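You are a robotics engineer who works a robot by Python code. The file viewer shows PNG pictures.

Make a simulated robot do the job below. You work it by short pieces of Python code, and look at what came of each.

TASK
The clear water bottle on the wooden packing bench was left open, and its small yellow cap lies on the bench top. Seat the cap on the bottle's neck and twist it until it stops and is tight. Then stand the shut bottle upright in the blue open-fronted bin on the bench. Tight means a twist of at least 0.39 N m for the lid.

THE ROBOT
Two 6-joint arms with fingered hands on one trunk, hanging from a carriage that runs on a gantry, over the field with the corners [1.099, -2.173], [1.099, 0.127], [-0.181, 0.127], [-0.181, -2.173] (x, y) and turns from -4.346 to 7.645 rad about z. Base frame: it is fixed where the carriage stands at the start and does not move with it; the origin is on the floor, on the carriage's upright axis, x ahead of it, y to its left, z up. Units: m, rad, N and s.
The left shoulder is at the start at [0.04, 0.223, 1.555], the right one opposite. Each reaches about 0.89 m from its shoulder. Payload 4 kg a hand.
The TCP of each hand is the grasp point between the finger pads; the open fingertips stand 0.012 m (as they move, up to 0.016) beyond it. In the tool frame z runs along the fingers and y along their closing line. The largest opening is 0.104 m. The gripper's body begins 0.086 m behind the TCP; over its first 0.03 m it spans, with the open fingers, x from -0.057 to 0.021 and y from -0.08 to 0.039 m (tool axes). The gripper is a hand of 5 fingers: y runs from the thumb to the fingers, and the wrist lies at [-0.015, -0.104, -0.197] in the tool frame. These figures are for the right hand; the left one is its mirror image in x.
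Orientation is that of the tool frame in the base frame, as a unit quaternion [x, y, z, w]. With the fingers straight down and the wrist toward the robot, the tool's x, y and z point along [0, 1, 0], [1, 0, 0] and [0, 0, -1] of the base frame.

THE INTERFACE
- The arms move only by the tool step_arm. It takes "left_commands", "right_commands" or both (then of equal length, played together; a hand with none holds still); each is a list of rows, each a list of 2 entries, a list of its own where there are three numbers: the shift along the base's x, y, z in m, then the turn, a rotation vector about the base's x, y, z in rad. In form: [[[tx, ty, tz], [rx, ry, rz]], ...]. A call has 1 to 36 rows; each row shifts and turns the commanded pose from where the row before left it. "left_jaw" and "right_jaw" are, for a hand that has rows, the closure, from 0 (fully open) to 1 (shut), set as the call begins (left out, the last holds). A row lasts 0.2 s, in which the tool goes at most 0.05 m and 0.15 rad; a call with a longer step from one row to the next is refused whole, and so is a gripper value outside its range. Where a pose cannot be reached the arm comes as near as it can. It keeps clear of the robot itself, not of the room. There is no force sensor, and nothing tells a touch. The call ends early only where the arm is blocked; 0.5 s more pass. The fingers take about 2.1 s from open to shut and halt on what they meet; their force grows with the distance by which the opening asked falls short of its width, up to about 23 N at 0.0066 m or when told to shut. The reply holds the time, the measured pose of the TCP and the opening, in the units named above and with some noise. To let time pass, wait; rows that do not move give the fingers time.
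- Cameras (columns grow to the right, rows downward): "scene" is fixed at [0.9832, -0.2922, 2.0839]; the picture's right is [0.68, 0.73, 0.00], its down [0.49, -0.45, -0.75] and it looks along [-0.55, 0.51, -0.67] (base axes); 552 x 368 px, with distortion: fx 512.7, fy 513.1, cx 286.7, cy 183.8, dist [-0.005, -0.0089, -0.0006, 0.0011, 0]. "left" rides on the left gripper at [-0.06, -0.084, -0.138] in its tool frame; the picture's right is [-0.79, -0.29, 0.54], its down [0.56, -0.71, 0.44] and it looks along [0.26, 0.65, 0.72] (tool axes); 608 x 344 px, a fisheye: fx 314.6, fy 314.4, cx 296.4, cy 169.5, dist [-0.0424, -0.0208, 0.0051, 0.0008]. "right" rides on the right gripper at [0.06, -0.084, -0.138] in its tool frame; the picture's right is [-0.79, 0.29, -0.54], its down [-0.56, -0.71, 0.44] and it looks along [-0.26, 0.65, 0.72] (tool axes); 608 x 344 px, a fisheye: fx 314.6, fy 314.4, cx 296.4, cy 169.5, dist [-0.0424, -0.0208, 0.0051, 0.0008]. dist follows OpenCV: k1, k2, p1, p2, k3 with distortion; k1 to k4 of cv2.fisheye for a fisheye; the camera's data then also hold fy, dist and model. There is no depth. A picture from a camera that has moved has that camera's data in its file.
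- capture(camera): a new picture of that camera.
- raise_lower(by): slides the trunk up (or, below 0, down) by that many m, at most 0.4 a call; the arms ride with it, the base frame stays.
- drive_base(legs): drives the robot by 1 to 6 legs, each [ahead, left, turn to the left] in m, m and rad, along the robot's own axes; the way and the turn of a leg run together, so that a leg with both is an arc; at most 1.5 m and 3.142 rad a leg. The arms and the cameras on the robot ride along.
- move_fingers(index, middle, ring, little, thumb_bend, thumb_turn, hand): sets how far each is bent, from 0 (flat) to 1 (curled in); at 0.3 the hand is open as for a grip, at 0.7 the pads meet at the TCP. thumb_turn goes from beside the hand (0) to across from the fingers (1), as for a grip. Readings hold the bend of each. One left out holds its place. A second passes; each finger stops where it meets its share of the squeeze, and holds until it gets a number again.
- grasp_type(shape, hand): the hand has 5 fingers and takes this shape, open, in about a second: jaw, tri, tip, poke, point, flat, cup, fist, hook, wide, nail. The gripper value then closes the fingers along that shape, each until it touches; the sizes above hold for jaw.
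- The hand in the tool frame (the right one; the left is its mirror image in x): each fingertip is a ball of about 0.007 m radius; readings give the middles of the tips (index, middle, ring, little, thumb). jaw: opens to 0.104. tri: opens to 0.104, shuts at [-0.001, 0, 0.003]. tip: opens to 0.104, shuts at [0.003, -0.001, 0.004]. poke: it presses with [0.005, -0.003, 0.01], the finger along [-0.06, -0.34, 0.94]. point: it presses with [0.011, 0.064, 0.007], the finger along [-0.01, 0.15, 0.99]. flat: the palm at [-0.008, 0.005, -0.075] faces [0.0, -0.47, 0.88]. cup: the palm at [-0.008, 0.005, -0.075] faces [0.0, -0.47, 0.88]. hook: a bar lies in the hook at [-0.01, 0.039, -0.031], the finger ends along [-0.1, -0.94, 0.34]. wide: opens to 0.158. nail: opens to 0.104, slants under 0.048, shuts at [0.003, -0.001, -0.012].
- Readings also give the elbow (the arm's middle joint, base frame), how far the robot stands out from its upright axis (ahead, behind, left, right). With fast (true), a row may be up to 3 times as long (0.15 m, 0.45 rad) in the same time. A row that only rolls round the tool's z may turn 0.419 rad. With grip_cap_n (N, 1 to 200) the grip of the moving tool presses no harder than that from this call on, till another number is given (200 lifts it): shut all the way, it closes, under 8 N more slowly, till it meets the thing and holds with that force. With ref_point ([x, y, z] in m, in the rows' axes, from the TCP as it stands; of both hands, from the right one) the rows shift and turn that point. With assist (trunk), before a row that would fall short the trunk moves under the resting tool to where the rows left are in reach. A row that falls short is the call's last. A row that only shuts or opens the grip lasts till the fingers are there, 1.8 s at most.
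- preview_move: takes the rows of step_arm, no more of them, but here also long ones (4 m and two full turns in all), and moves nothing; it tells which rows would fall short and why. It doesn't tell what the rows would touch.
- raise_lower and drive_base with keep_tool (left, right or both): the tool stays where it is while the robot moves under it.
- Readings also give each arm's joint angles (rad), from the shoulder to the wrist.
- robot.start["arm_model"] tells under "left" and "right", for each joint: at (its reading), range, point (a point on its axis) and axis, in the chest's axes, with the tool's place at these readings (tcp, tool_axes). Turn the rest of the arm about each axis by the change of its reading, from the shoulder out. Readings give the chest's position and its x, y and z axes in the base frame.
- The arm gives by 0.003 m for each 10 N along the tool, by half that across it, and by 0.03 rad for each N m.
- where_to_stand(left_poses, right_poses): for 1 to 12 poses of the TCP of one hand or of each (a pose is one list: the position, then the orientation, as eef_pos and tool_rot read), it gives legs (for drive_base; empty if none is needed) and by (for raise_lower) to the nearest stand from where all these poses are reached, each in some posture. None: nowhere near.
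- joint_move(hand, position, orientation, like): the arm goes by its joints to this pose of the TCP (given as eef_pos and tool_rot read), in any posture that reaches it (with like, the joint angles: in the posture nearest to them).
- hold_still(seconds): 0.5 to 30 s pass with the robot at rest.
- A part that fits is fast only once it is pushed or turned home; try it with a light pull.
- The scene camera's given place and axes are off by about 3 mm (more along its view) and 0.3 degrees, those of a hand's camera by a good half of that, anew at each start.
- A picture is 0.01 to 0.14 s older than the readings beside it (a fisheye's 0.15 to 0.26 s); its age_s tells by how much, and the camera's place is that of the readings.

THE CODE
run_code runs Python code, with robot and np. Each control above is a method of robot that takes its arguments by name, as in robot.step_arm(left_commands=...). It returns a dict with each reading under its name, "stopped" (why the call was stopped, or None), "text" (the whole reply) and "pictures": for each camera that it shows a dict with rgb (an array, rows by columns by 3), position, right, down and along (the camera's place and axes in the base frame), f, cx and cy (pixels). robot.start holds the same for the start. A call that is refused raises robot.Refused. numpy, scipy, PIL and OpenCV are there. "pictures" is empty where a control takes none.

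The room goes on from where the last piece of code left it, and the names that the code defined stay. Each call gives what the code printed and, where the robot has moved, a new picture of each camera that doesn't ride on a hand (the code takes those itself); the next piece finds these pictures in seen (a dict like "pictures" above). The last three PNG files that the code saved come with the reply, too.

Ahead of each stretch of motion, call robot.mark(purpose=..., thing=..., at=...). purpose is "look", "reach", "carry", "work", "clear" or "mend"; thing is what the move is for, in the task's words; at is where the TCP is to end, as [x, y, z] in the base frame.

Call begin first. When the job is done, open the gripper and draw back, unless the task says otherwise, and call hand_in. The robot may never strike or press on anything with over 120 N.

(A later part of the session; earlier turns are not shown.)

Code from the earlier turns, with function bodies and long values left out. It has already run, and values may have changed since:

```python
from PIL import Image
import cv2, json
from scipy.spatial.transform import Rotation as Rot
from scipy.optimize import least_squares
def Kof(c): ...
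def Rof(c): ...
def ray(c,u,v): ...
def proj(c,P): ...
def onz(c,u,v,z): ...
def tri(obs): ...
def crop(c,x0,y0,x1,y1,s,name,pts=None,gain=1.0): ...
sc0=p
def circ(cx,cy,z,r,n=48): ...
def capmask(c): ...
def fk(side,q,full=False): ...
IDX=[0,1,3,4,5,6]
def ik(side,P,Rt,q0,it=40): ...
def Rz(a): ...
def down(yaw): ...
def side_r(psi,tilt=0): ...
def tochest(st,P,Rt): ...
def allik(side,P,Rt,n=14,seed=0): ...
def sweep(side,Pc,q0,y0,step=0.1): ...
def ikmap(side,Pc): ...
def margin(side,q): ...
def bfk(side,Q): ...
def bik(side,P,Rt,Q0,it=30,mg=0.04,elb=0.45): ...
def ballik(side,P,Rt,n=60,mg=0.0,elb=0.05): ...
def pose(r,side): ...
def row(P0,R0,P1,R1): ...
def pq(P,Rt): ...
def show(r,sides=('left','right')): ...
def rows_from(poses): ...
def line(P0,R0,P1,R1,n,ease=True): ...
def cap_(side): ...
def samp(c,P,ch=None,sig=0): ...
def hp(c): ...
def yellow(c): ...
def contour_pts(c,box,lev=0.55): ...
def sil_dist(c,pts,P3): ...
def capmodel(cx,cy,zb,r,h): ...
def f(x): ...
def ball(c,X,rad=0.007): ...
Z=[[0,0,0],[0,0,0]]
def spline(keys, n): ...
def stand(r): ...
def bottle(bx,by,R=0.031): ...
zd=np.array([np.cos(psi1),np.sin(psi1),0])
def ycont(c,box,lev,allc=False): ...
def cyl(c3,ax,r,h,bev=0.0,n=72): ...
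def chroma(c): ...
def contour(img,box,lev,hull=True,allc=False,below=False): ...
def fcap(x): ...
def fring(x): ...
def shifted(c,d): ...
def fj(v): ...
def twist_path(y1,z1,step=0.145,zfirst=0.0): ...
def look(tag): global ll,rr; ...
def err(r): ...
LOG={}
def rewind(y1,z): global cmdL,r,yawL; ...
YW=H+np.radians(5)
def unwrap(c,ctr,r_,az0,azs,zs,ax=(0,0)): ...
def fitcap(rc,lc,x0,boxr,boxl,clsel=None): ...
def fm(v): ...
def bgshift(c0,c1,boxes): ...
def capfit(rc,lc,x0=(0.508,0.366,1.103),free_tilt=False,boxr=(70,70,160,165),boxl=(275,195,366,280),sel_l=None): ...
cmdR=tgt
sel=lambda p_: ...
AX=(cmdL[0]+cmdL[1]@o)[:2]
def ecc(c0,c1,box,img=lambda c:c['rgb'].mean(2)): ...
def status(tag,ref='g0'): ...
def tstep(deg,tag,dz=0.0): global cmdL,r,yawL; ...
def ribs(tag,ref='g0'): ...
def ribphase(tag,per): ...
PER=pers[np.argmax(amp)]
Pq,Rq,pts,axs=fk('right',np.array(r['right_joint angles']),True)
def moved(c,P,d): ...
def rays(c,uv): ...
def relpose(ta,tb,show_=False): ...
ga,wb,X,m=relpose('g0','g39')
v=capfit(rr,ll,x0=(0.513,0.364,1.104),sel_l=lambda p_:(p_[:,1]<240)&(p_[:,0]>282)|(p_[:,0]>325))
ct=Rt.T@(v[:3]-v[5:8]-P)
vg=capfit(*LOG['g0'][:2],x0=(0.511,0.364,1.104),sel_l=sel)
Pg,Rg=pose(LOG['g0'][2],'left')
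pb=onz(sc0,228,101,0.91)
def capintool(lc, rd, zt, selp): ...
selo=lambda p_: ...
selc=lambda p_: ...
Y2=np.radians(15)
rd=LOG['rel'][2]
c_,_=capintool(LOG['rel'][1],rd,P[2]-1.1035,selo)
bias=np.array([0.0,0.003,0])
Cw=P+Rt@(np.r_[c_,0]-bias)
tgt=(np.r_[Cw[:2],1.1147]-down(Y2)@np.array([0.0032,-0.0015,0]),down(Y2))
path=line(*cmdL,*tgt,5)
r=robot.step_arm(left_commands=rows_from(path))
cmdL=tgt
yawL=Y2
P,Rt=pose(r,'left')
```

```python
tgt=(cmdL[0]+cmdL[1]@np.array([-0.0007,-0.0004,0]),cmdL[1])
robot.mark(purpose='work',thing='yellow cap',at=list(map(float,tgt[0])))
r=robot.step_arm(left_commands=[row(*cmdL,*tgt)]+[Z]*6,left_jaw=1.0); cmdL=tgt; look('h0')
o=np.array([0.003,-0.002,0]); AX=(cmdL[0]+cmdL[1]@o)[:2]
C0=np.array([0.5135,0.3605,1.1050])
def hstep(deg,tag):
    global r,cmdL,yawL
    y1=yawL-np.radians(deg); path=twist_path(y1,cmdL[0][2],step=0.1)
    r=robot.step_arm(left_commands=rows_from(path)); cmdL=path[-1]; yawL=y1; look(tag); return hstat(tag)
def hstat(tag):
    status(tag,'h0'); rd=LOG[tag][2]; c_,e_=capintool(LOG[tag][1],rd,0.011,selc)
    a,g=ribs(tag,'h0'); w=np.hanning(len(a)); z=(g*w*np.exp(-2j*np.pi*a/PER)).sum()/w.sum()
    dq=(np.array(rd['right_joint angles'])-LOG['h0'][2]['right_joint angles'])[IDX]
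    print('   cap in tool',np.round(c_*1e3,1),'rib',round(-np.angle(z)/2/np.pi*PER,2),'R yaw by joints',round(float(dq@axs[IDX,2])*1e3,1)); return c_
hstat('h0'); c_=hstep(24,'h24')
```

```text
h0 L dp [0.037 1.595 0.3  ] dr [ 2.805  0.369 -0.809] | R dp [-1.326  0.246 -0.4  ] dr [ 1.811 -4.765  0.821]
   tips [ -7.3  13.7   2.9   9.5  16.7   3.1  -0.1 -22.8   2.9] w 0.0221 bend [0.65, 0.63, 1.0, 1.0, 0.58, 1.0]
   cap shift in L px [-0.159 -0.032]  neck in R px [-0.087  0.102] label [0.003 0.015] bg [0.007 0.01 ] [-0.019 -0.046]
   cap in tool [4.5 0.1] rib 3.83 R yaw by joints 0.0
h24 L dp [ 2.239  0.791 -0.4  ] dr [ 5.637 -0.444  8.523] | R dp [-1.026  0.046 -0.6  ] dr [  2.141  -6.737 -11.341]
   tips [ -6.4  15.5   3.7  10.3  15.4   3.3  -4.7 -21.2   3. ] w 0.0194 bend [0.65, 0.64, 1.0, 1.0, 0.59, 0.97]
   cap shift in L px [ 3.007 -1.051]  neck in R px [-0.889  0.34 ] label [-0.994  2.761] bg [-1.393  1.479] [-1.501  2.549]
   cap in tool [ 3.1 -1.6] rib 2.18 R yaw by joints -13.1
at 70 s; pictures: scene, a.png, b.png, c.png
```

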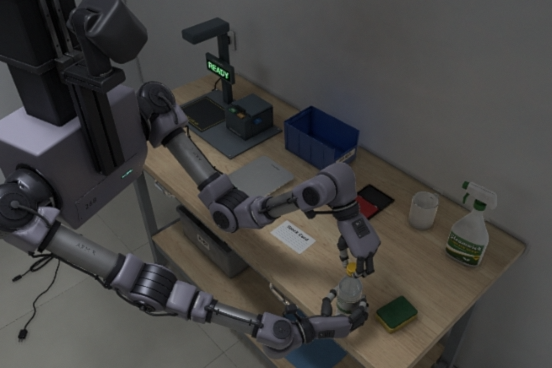

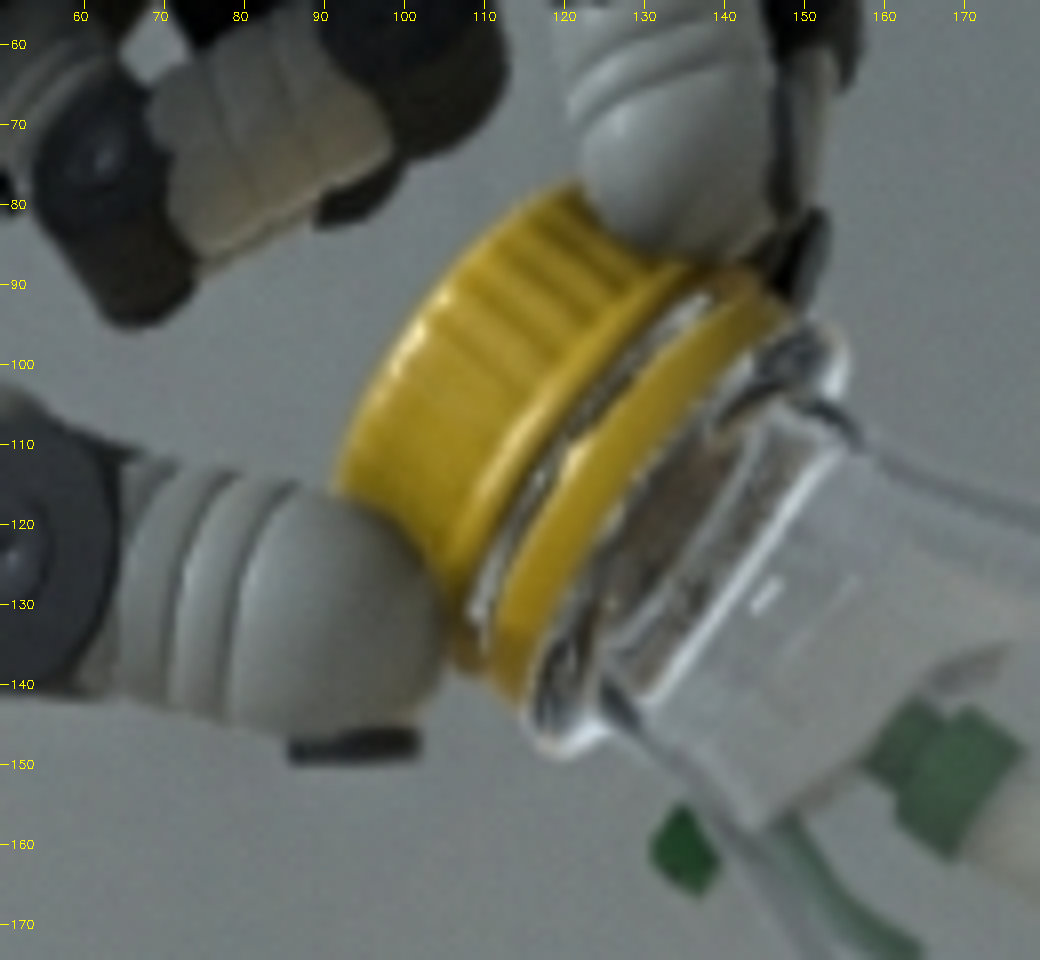

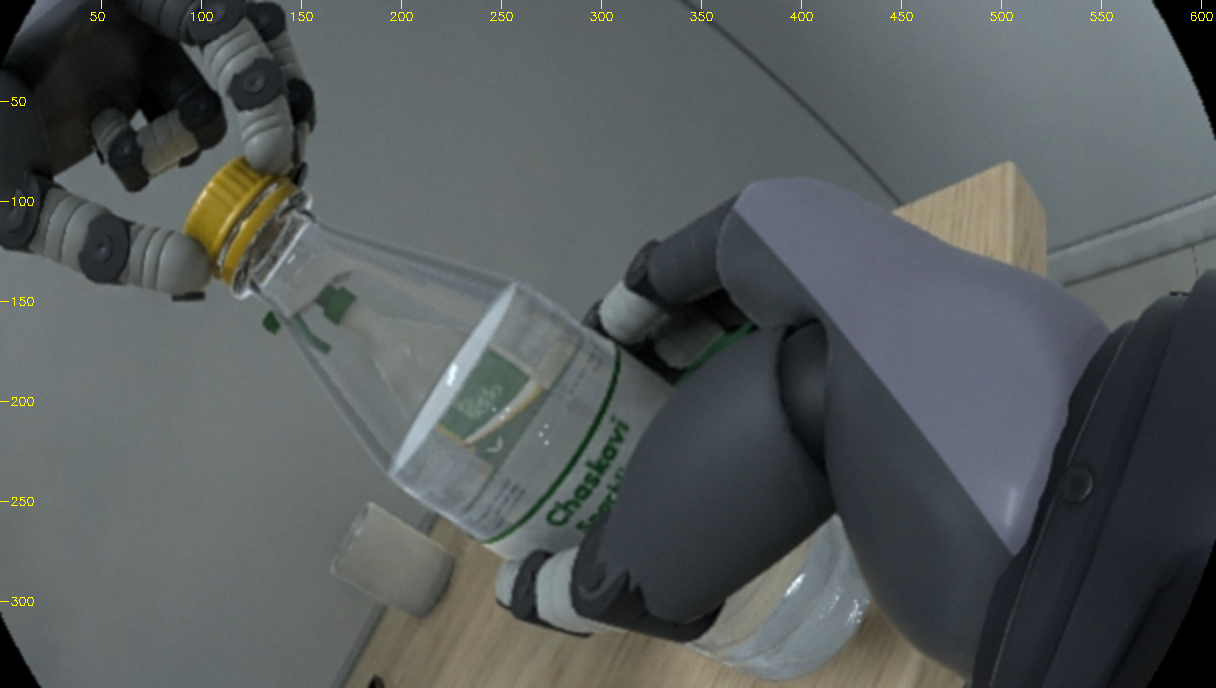

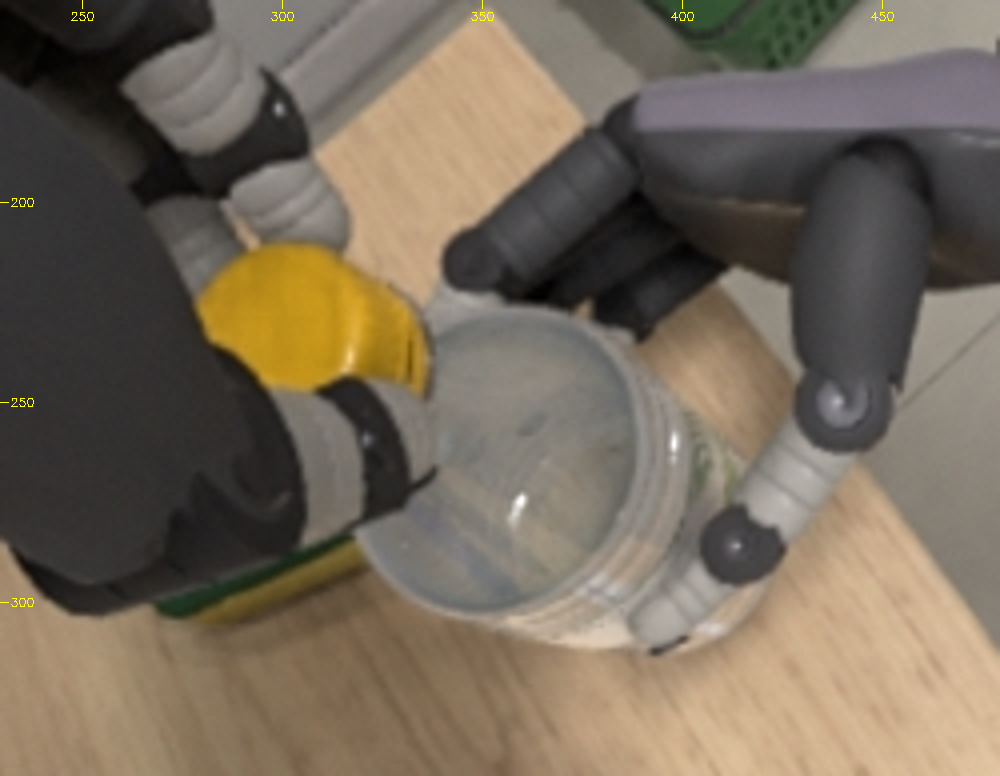

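```python
c_=hstep(7,'h31')
rd=LOG['h31'][2]; yawR=((np.array(rd['right_joint angles'])-LOG['h0'][2]['right_joint angles'])[IDX]@axs[IDX,2])
if c_[0]>0.0018 and yawR>-0.018:
    c_=hstep(5,'h36')
```

```text
h31 L dp [-0.55 -0.95 -1.4 ] dr [ 5.602 -0.787  5.458] | R dp [ 0.574  1.546 -0.5  ] dr [-3.455  2.465 -7.071]
   tips [ -6.1   2.   -0.9  10.2  19.2   3.9   3.9 -16.3   1. ] w 0.0188 bend [0.73, 0.61, 1.0, 1.0, 0.6, 1.0]
   cap shift in L px [-6.635  4.653]  neck in R px [0.228 2.077] label [nan nan] bg [-0.782  0.715] [-1.865  3.091]
   cap in tool [11.2  0.6] rib 3.48 R yaw by joints -9.4
h36 L dp [-1.747 -0.767 -0.6  ] dr [ 3.912 -2.163 -1.659] | R dp [ 0.374  1.246 -0.5  ] dr [-5.428  2.134 -5.097]
   tips [ -5.6   5.7   1.3  10.2  19.2   3.9   2.5 -15.    0.8] w 0.0183 bend [0.72, 0.61, 1.0, 1.0, 0.61, 1.0]
   cap shift in L px [-14.356   4.551]  neck in R px [ 2.721 -0.48 ] label [nan nan] bg [-0.581 -0.145] [-1.663  1.331]
   cap in tool [16.1  3.3] rib -3.33 R yaw by joints -5.5
at 72 s; pictures: scene, a.png, b.png, c.png
```

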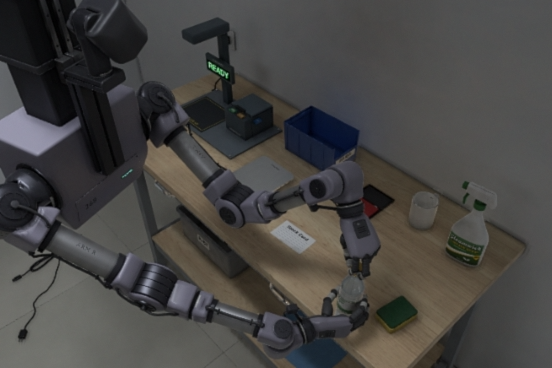

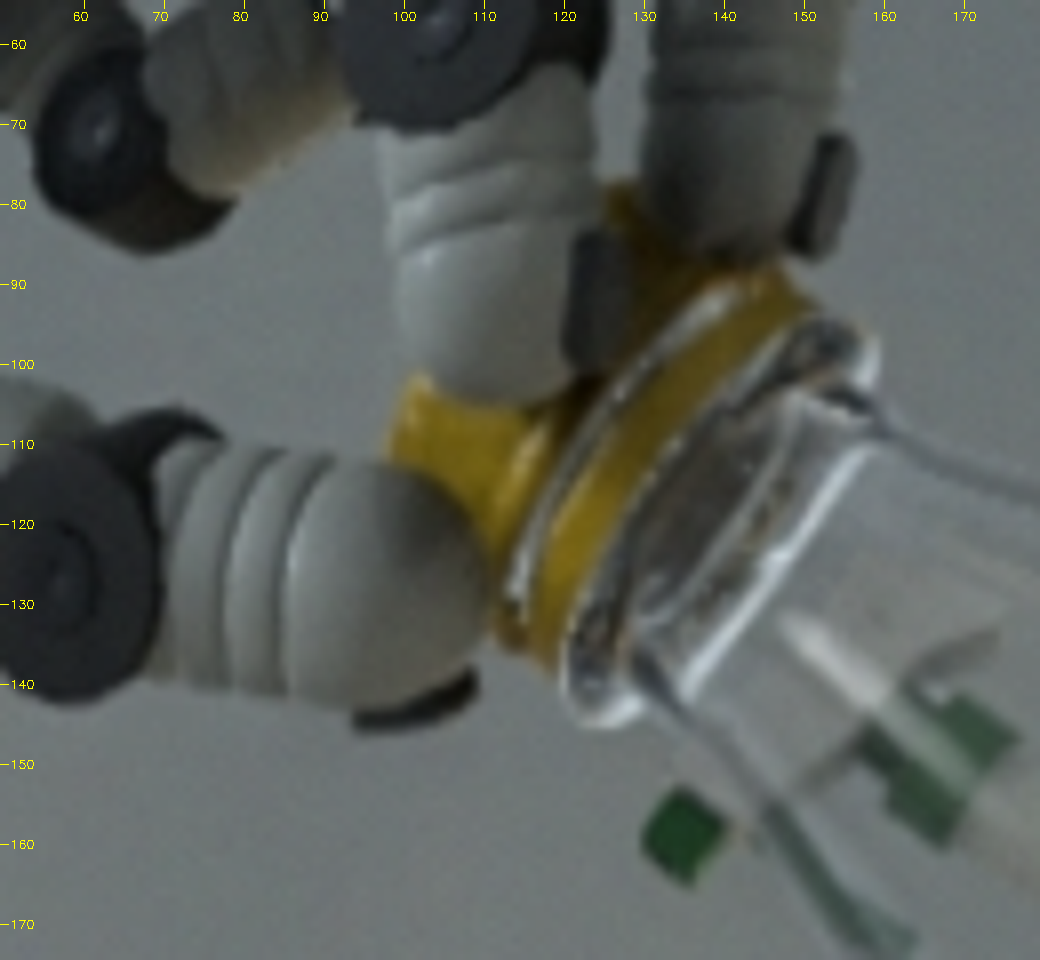

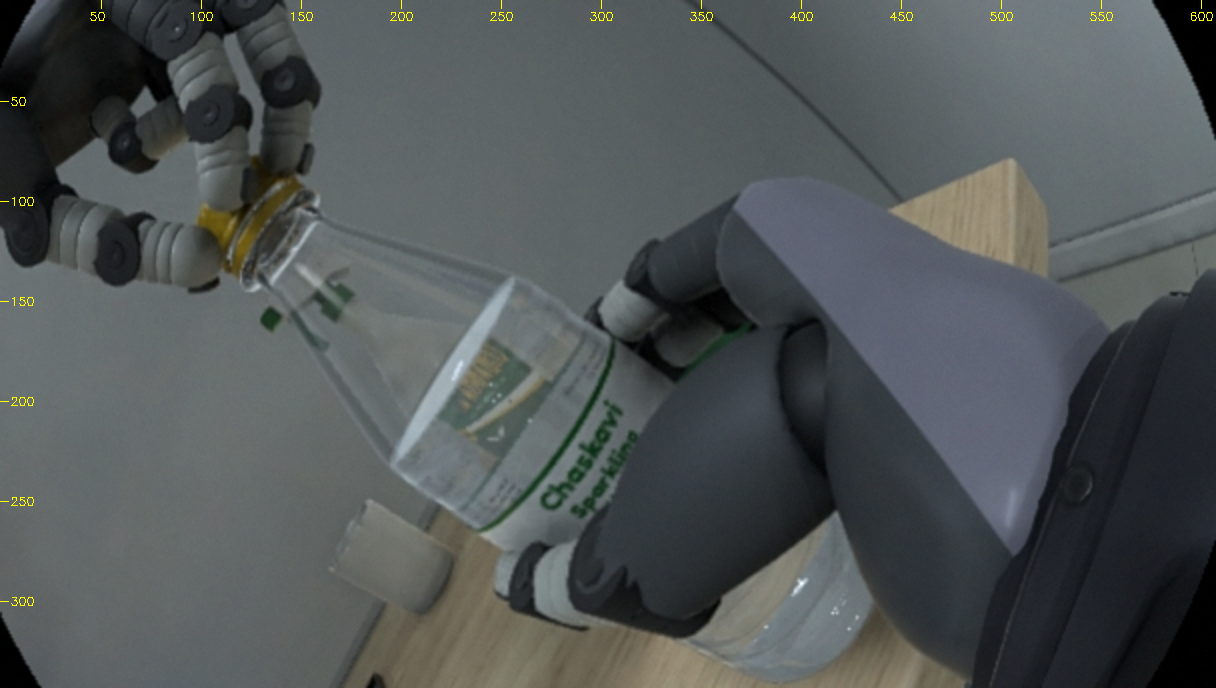

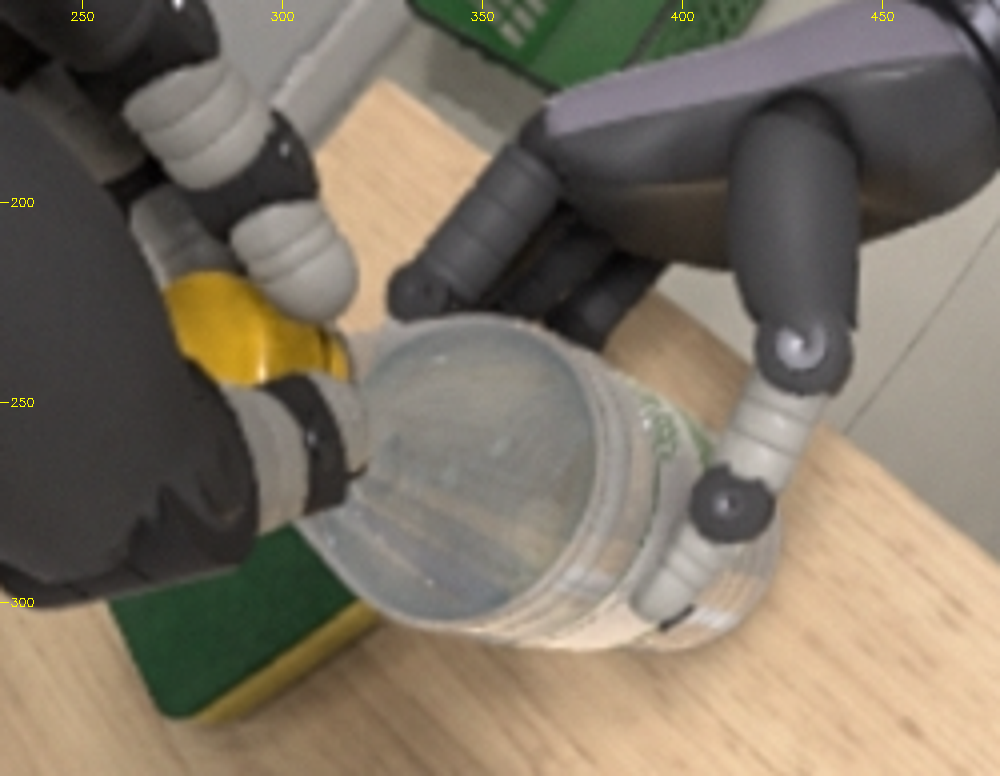

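```python
robot.mark(purpose='clear',thing='water bottle',at=list(map(float,cmdR[0])))
r=robot.step_arm(left_commands=[Z],right_commands=[Z],left_jaw=0.45,right_jaw=0.08); show(r); err(r); look('free')
v=capfit(rr,ll,x0=(0.513,0.364,1.104),sel_l=selo); capfit(rr,ll,x0=(0.513,0.364,1.104),sel_l=selo,free_tilt=True)
P,Rt=pose(r,'left'); print(capintool(ll,r,P[2]-1.1028,selo))
```

```text
t 73.4 stopped None base [-0.0549, -0.0133, 0.314] chest [-0.0561, -0.0087, 1.3497]
left [0.513 0.354 1.113] z [ 0.002  0.004 -1.   ] yaw(y) -21.03 w 0.0568 q [0.841, -0.089, 0.0, 1.466, 0.307, -1.758, -0.49] bend [0.48, 0.48, 0.95, 0.96, 0.49, 1.0] 
  tips [[-0.0087, 0.0355, 0.0045], [0.01, 0.0361, 0.0047], [0.026, -0.0066, -0.0545], [0.0416, -0.0107, -0.0614], [-0.0001, -0.0373, 0.0022]]
right [0.51  0.364 0.995] z [-0.325  0.946  0.002] yaw(y) 18.98 w 0.0946 q [0.737, -0.318, 0.0, 0.616, 1.564, -0.702, -0.297] bend [0.34, 0.33, 0.33, 0.35, 0.32, 0.98] 
  tips [[0.0097, 0.0541, 0.0032], [-0.0105, 0.055, 0.0039], [-0.0307, 0.0544, 0.0004], [-0.0543, 0.0509, -0.0165], [0.0, -0.0554, 0.0035]]
pos err mm [ 0.553  1.033 -1.4  ] rot err mrad [ 3.915 -2.164 -0.527]
R pos err mm [-1.126 -0.054 -1.9  ] rot err mrad [ 2.301 -1.641 -0.329]
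capfit [ 508.8  359.3 1104.4    0.     0.    -1.6    2.5    1.1] 0.18680587806252222
capfit [ 508.8  359.1 1104.2   -4.2   16.7   -1.7    2.4    1. ] 0.17472991691878378
(array([ 0.001, -0.003]), np.float64(0.19593978376842752))
at 73 s; pictures: scene, a.png, b.png, c.png
```

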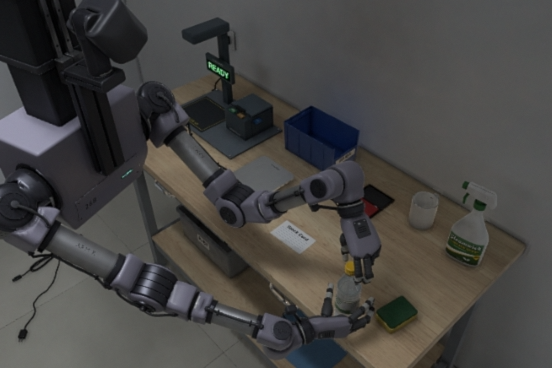

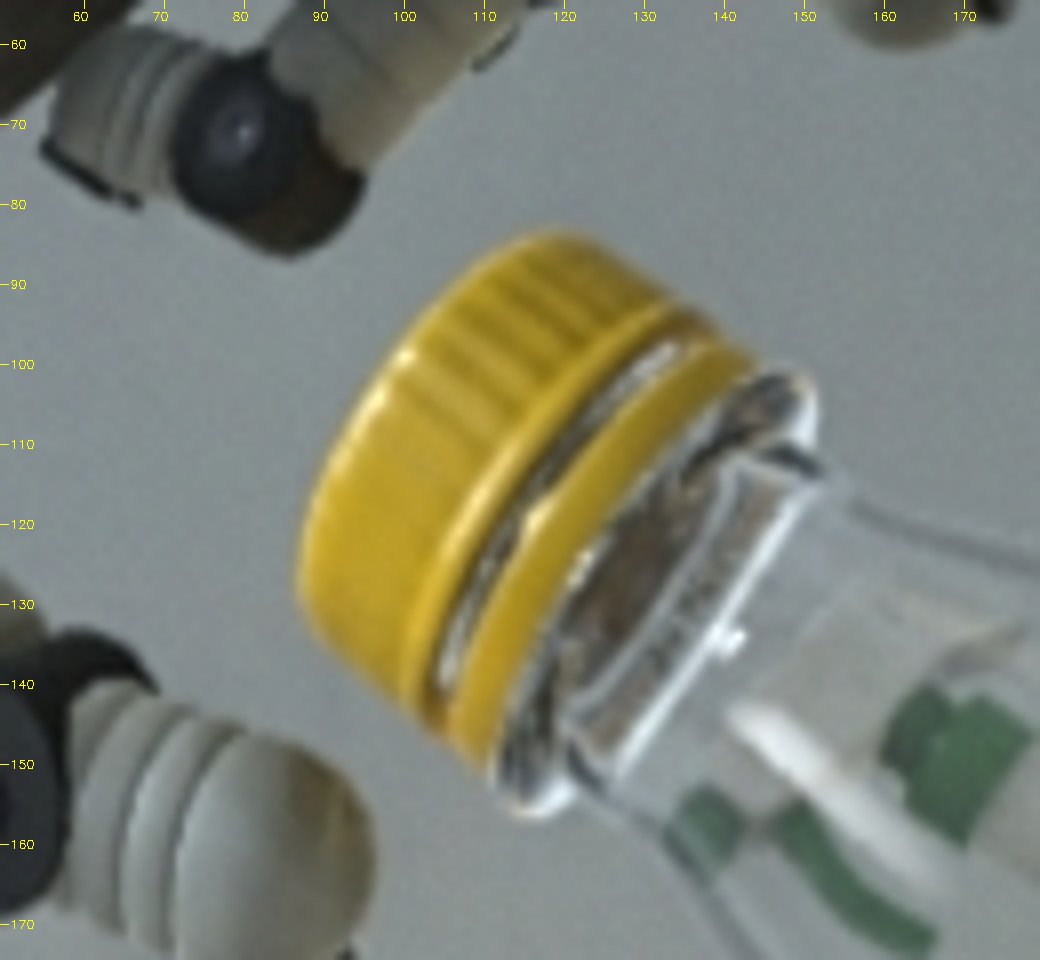

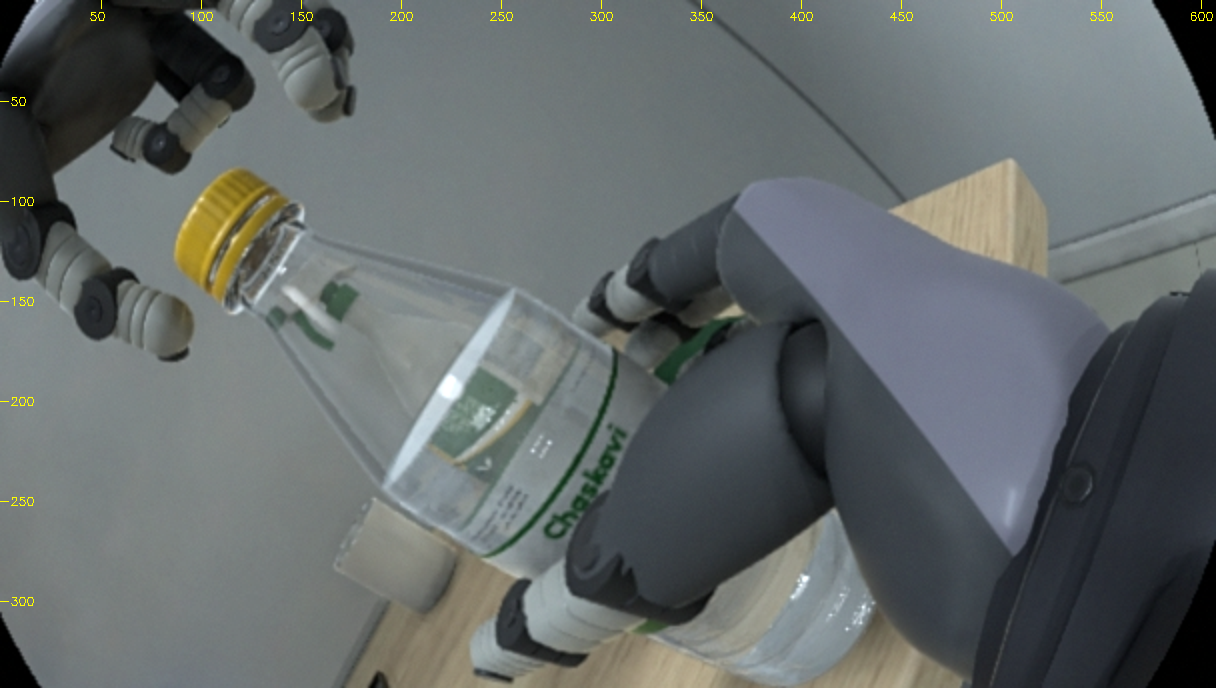

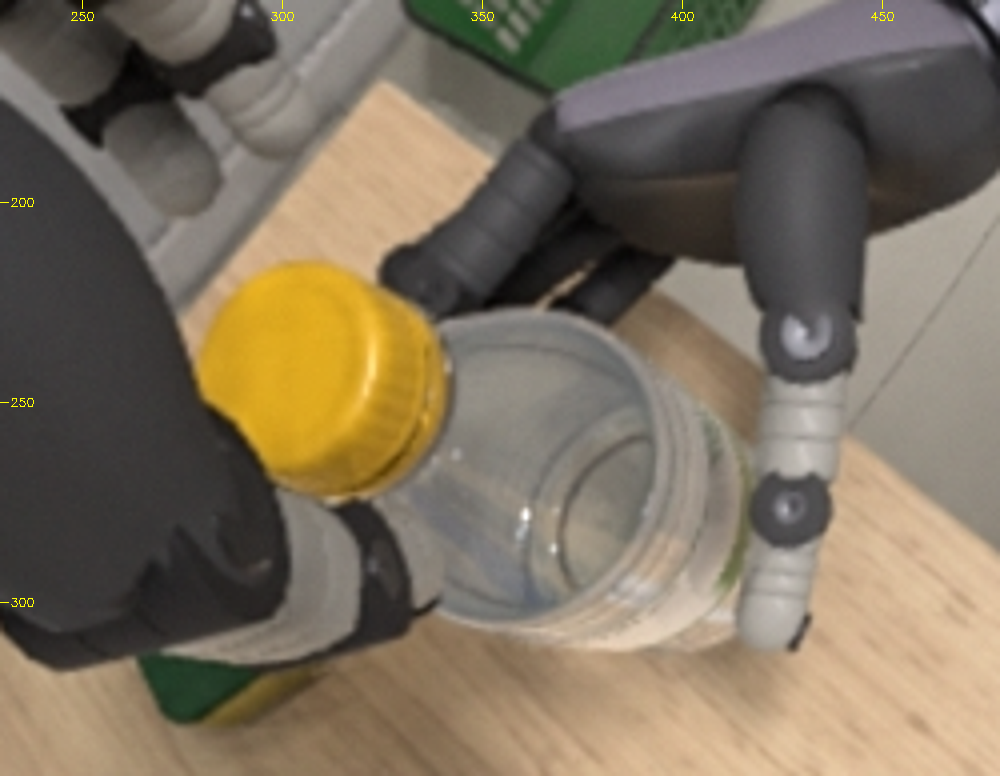

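```python
c_,_=capintool(ll,r,P[2]-1.1028,selo); print(c_*1e3)
st=stand(r)
Pend=Rz(st[2])@np.array([0.58,-0.04,0])+[st[0],st[1],0]; Pend[2]=1.01
P0=cmdR[0]; psi1=np.radians(109); psi2=st[2]+np.radians(98)
n=9; pathR=[]
for k in range(n+1):
    u=k/n; u=0.4*u+0.6*(3*u*u-2*u**3); c1=P0-0.10*zd; c2=Pend+np.array([0,0.06,0])
    pathR.append(((1-u)**3*P0+3*u*(1-u)**2*c1+3*u*u*(1-u)*c2+u**3*Pend,side_r(psi1+(psi2-psi1)*u)))
tgt=(cmdL[0]+cmdL[1]@np.array([c_[0]-0.0007,c_[1]-0.0012,0.001]),cmdL[1])
rowsL=rows_from(line(*cmdL,*tgt,3))+[Z]*(n-3); rowsR=rows_from(pathR)
pv=robot.preview_move(left_commands=rowsL,right_commands=rowsR)['text']; print(Pend,pv[:200])
if pv.startswith('every row'):
    robot.mark(purpose='clear',thing='water bottle',at=list(map(float,Pend)))
    r=robot.step_arm(left_commands=rowsL,right_commands=rowsR); cmdL=tgt; cmdR=pathR[-1]; show(r); err(r); look('pre')
    P,Rt=pose(r,'left'); c_,e_=capintool(ll,r,P[2]-1.1028,selo); print(c_*1e3,e_,P)
```

```text
[ 1.462 -3.034]
[0.508 0.133 1.01 ] every row is in reach
left fingertips at the last pose, as now bent (base frame): [[0.539, 0.334, 1.109], [0.545, 0.353, 1.109], [0.512, 0.382, 1.168], [0.515, 0.398, 1.175], [0.474, 0.369, 1.11]]
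rig
t 75.6 stopped None base [-0.0549, -0.0133, 0.314] chest [-0.0561, -0.0088, 1.3497]
left [0.509 0.356 1.113] z [ 0.002  0.004 -1.   ] yaw(y) -21.03 w 0.0563 q [0.834, -0.082, 0.0, 1.48, 0.314, -1.763, -0.489] bend [0.48, 0.48, 0.95, 0.96, 0.49, 1.0] 
  tips [[-0.0087, 0.0355, 0.0045], [0.0092, 0.0351, 0.0042], [0.026, -0.0066, -0.0545], [0.0416, -0.0107, -0.0614], [-0.0001, -0.0373, 0.0022]]
right [0.507 0.132 1.01 ] z [-0.442  0.897 -0.001] yaw(y) 26.24 w 0.0948 q [0.342, 0.052, 0.0, 1.395, 1.532, -1.084, 0.182] bend [0.34, 0.33, 0.33, 0.35, 0.33, 0.98] 
  tips [[0.0109, 0.0545, 0.0047], [-0.0105, 0.055, 0.0039], [-0.0307, 0.0544, 0.0004], [-0.0546, 0.0501, -0.0161], [0.0, -0.0554, 0.0035]]
pos err mm [ 0.533  0.604 -0.5  ] rot err mrad [ 3.915 -2.164 -0.527]
R pos err mm [-1.215 -0.32  -0.2  ] rot err mrad [ 1.351 -5.845  3.746]
[ 1.369 -0.085] 0.12113254027603275 [0.509 0.356 1.113]
at 76 s; pictures: scene, a.png, b.png, c.png
```

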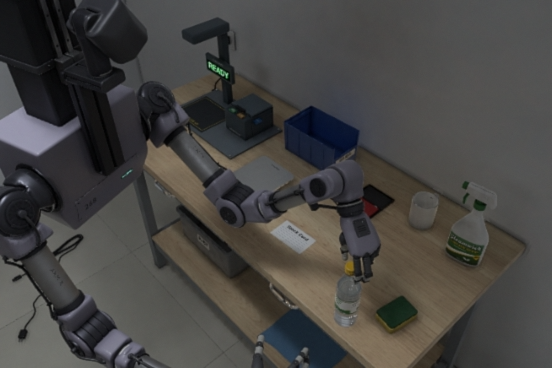

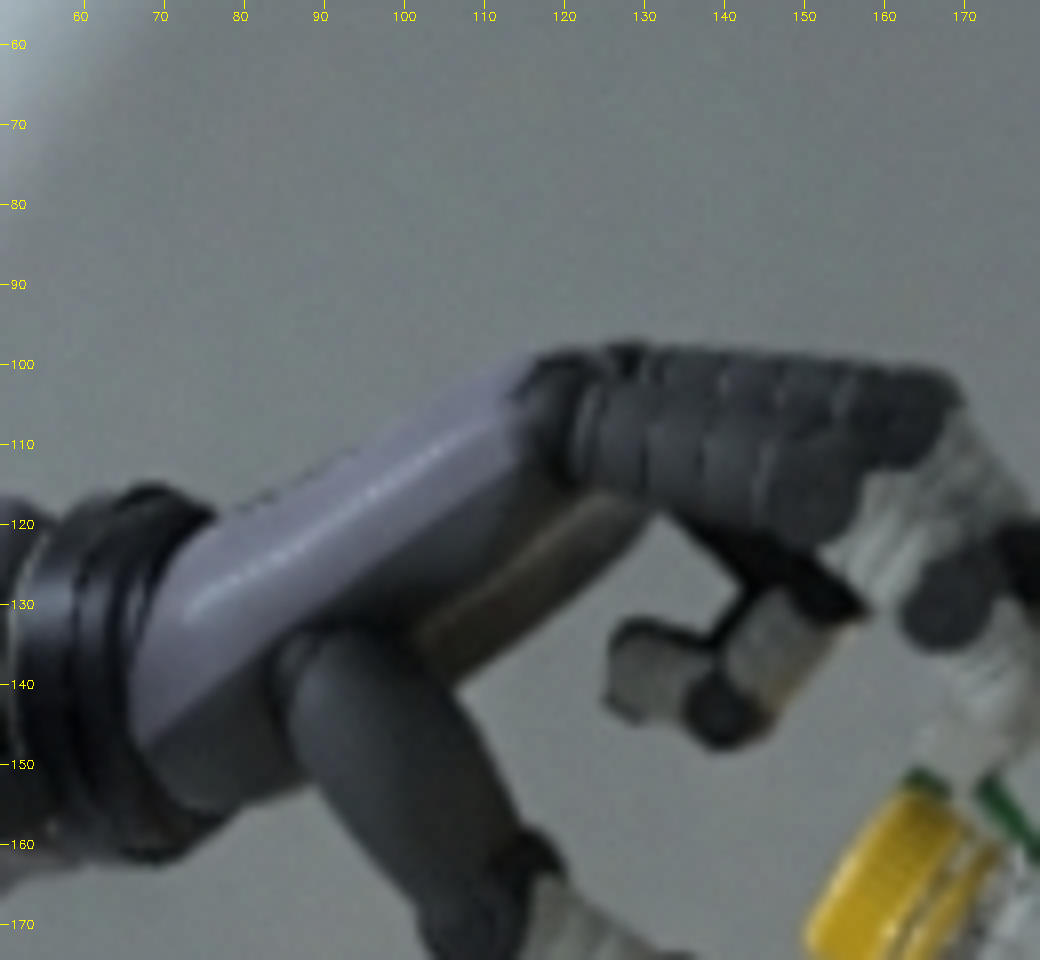

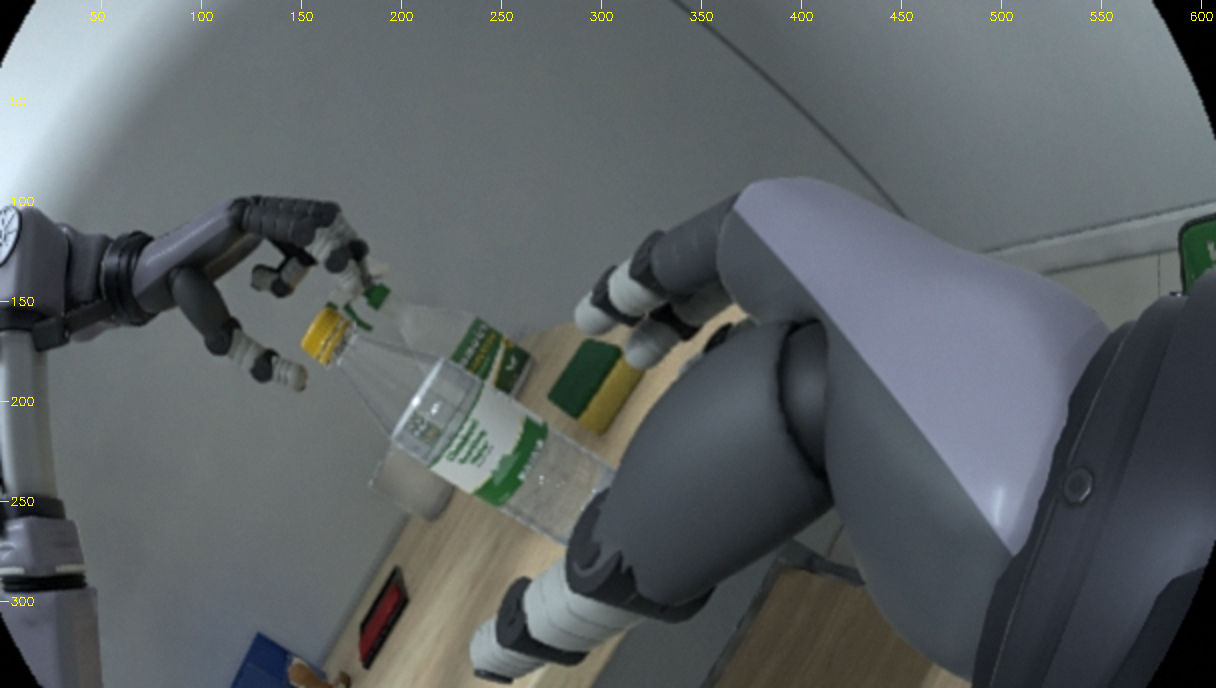

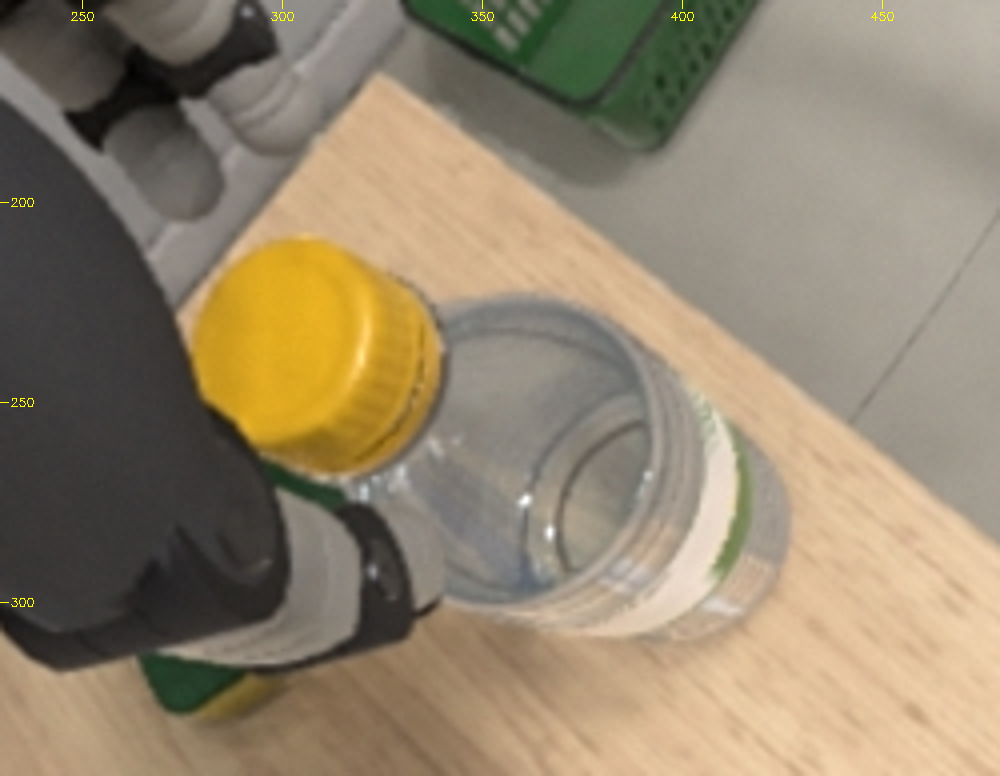

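```python
tgt=(cmdL[0]+cmdL[1]@np.array([0.0006,-0.0013,0.0005]),cmdL[1])
robot.mark(purpose='reach',thing='shut bottle',at=list(map(float,tgt[0])))
r=robot.step_arm(left_commands=[row(*cmdL,*tgt)]+[Z]*7,left_jaw=1.0); cmdL=tgt; show(r,['left']); look('c0')
P,Rt=pose(r,'left'); ZSET=P[2]; print(capintool(ll,r,P[2]-1.1028,selc)[0]*1e3,ZSET)
t_=np.array(r['left_fingertips'])
if abs(t_[0,1]-t_[1,1])<0.005 and r['left_gripper_width']>0.017:
    robot.mark(purpose='carry',thing='shut bottle',at=[-0.02,0.82,1.116])
    tgt=(cmdL[0]+[0,0,0.02],cmdL[1]); r=robot.step_arm(left_commands=rows_from(line(*cmdL,*tgt,3))); cmdL=tgt; show(r,['left']); err(r); look('c1')
    print(capintool(ll,r,ZSET-1.1028,selc)[0]*1e3)
```

```text
t 77.7 stopped None base [-0.055, -0.0133, 0.314] chest [-0.0562, -0.0087, 1.3497]
left [0.507 0.357 1.113] z [ 0.002  0.001 -1.   ] yaw(y) -21.03 w 0.0205 q [0.831, -0.08, 0.0, 1.485, 0.316, -1.766, -0.489] bend [0.63, 0.64, 0.98, 0.99, 0.58, 1.0] 
  tips [[-0.0066, 0.0164, 0.004], [0.0094, 0.0162, 0.0041], [0.0265, -0.0073, -0.0603], [0.0425, -0.0092, -0.0653], [-0.0009, -0.0224, 0.0032]]
[1.692 4.186] 1.1131
t 78.6 stopped None base [-0.055, -0.0133, 0.314] chest [-0.0563, -0.0088, 1.3497]
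left [0.507 0.357 1.134] z [ 0.005  0.003 -1.   ] yaw(y) -21.03 w 0.019 q [0.862, -0.079, 0.0, 1.496, 0.319, -1.803, -0.473] bend [0.62, 0.63, 1.0, 1.0, 0.58, 1.0] 
  tips [[-0.0066, 0.0164, 0.004], [0.0094, 0.0162, 0.0041], [0.0269, -0.0054, -0.0647], [0.0428, -0.0067, -0.0697], [-0.0009, -0.0224, 0.0032]]
pos err mm [-0.869  0.078  1.   ] rot err mrad [ 3.4   -4.946 -0.527]
R pos err mm [-1.415 -0.02  -0.3  ] rot err mrad [ 1.65  -2.699  4.947]
[ 0.555 -0.294]
at 79 s; pictures: scene, a.png, b.png, c.png
```

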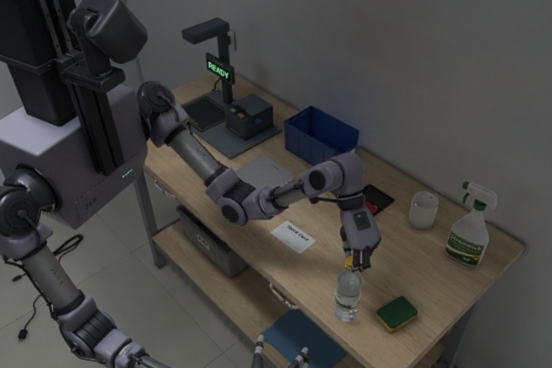

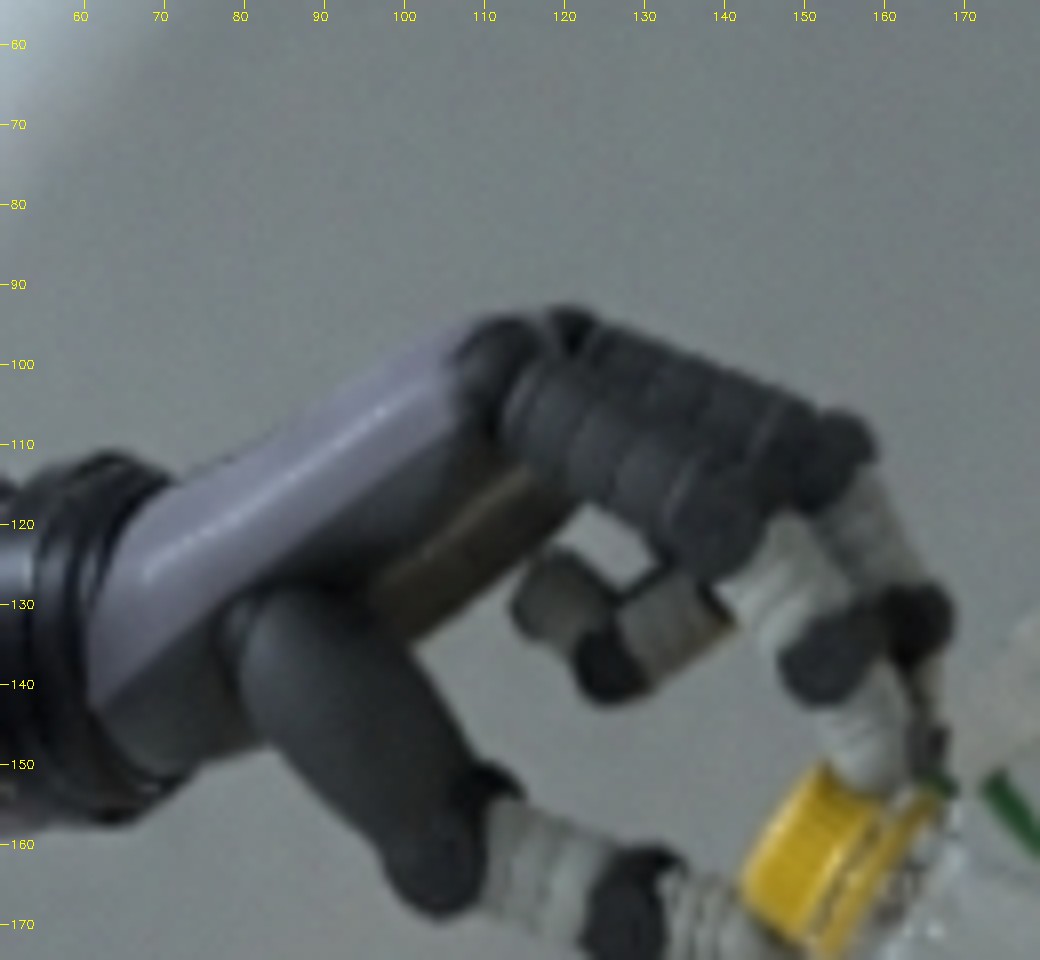

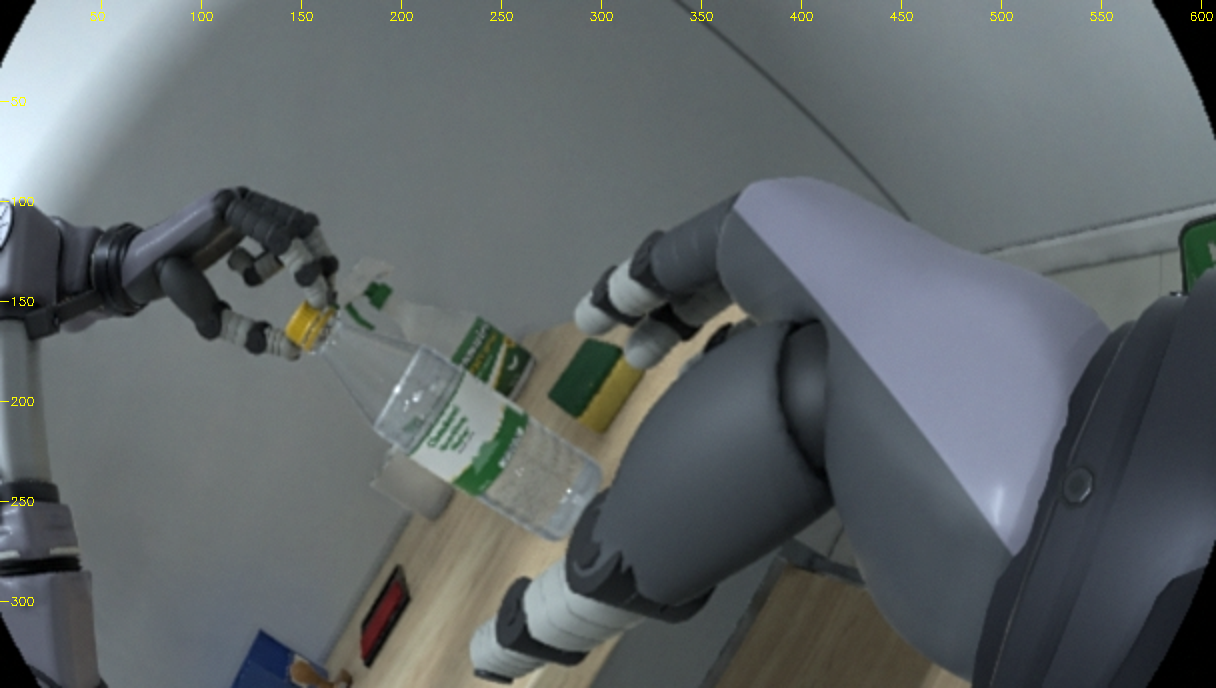

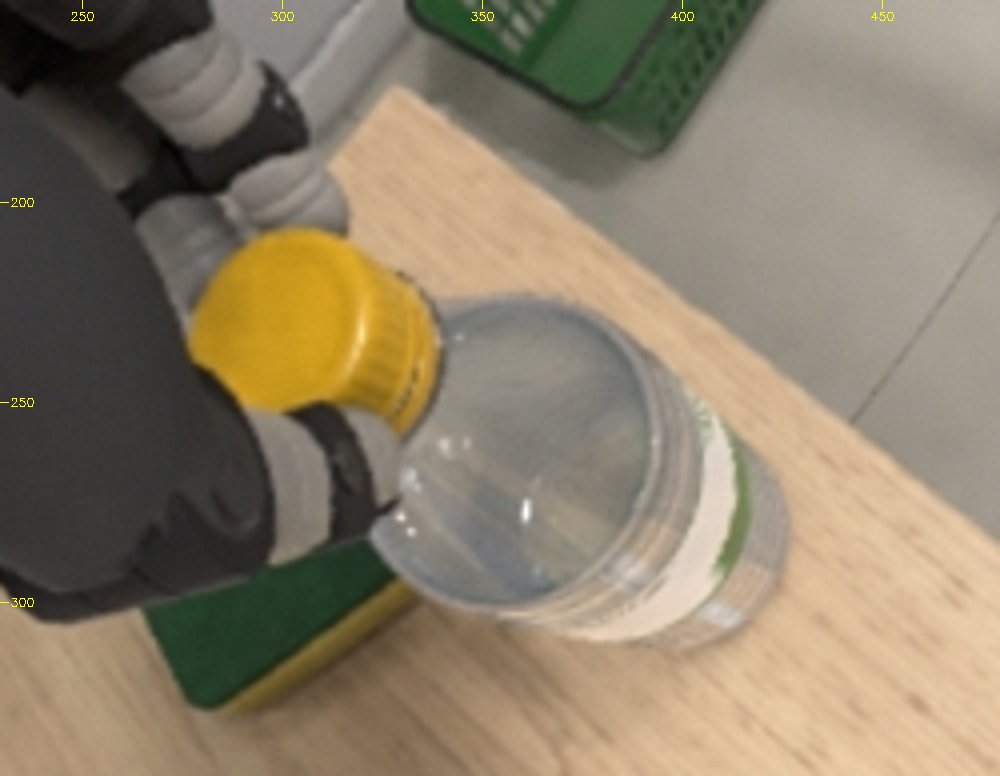

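```python
robot.mark(purpose='carry',thing='shut bottle',at=[-0.025,0.82,1.116])
r=robot.raise_lower(by=0.145); show(r,['left']); look('c2'); c_=capintool(ll,r,ZSET-1.1028,selc)[0]; print(c_*1e3)
if r['left_gripper_width']>0.017 and np.linalg.norm(c_)<0.004:
    st=stand(r); H2=np.radians(74); dh=H2-st[2]
    leg=Rz(-st[2]-dh/2)@np.array([-0.03-st[0],0.108-st[1],0])/np.sinc(dh/2/np.pi); print(leg,dh)
    r=robot.drive_base(legs=[[float(leg[0]),float(leg[1]),float(dh)]]); show(r); print(r['text'].split('chest axes')[1]); look('c3')
    print(capintool(ll,r,ZSET-1.1028,selc)[0]*1e3)
    crop(ll,0,0,608,344,2,'a.png',gain=1.3); crop(rr,0,0,608,344,2,'b.png',gain=1.4)
```

```text
t 81.0 stopped None base [-0.055, -0.0133, 0.314] chest [-0.0579, -0.0091, 1.4927]
left [0.506 0.356 1.277] z [ 0.002  0.004 -1.   ] yaw(y) -21.03 w 0.019 q [0.866, -0.079, 0.0, 1.492, 0.321, -1.805, -0.473] bend [0.62, 0.63, 1.0, 1.0, 0.58, 1.0] 
  tips [[-0.0066, 0.0164, 0.004], [0.0094, 0.0162, 0.0041], [0.0269, -0.0054, -0.0647], [0.043, -0.0075, -0.0706], [-0.0009, -0.0224, 0.0032]]
[2.559 1.665]
[0.108 0.064 0.   ] 0.9769717423639332
t 92.2 stopped None base [-0.0294, 0.1141, 1.292] chest [-0.0288, 0.1099, 1.4919]
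left [-0.015  0.782  1.277] z [-0.001  0.003 -1.   ] yaw(y) 35.08 w 0.0179 q [0.867, -0.079, 0.0, 1.492, 0.323, -1.805, -0.471] bend [0.63, 0.64, 1.0, 1.0, 0.59, 1.0] 
  tips [[-0.0073, 0.0161, 0.0037], [0.0099, 0.0152, 0.0032], [0.0269, -0.0054, -0.0647], [0.043, -0.0075, -0.0706], [-0.0009, -0.0224, 0.0032]]
right [0.169 0.656 1.155] z [-0.991  0.131 -0.001] yaw(y) 82.46 w 0.0948 q [0.342, 0.051, 0.0, 1.398, 1.531, -1.086, 0.188] bend [0.34, 0.33, 0.33, 0.35, 0.33, 0.98] 
  tips [[0.0109, 0.0545, 0.0047], [-0.0105, 0.055, 0.0039], [-0.0307, 0.0544, 0.0004], [-0.0546, 0.0501, -0.0161], [0.0, -0.0554, 0.0035]]
: [[0.2728, 0.9621, -0.0005], [-0.9621, 0.2728, -0.0005], [-0.0003, 0.0006, 1.0]]
[ 1.836 -1.616]
at 92 s; pictures: scene, c.png, a.png, b.png
```

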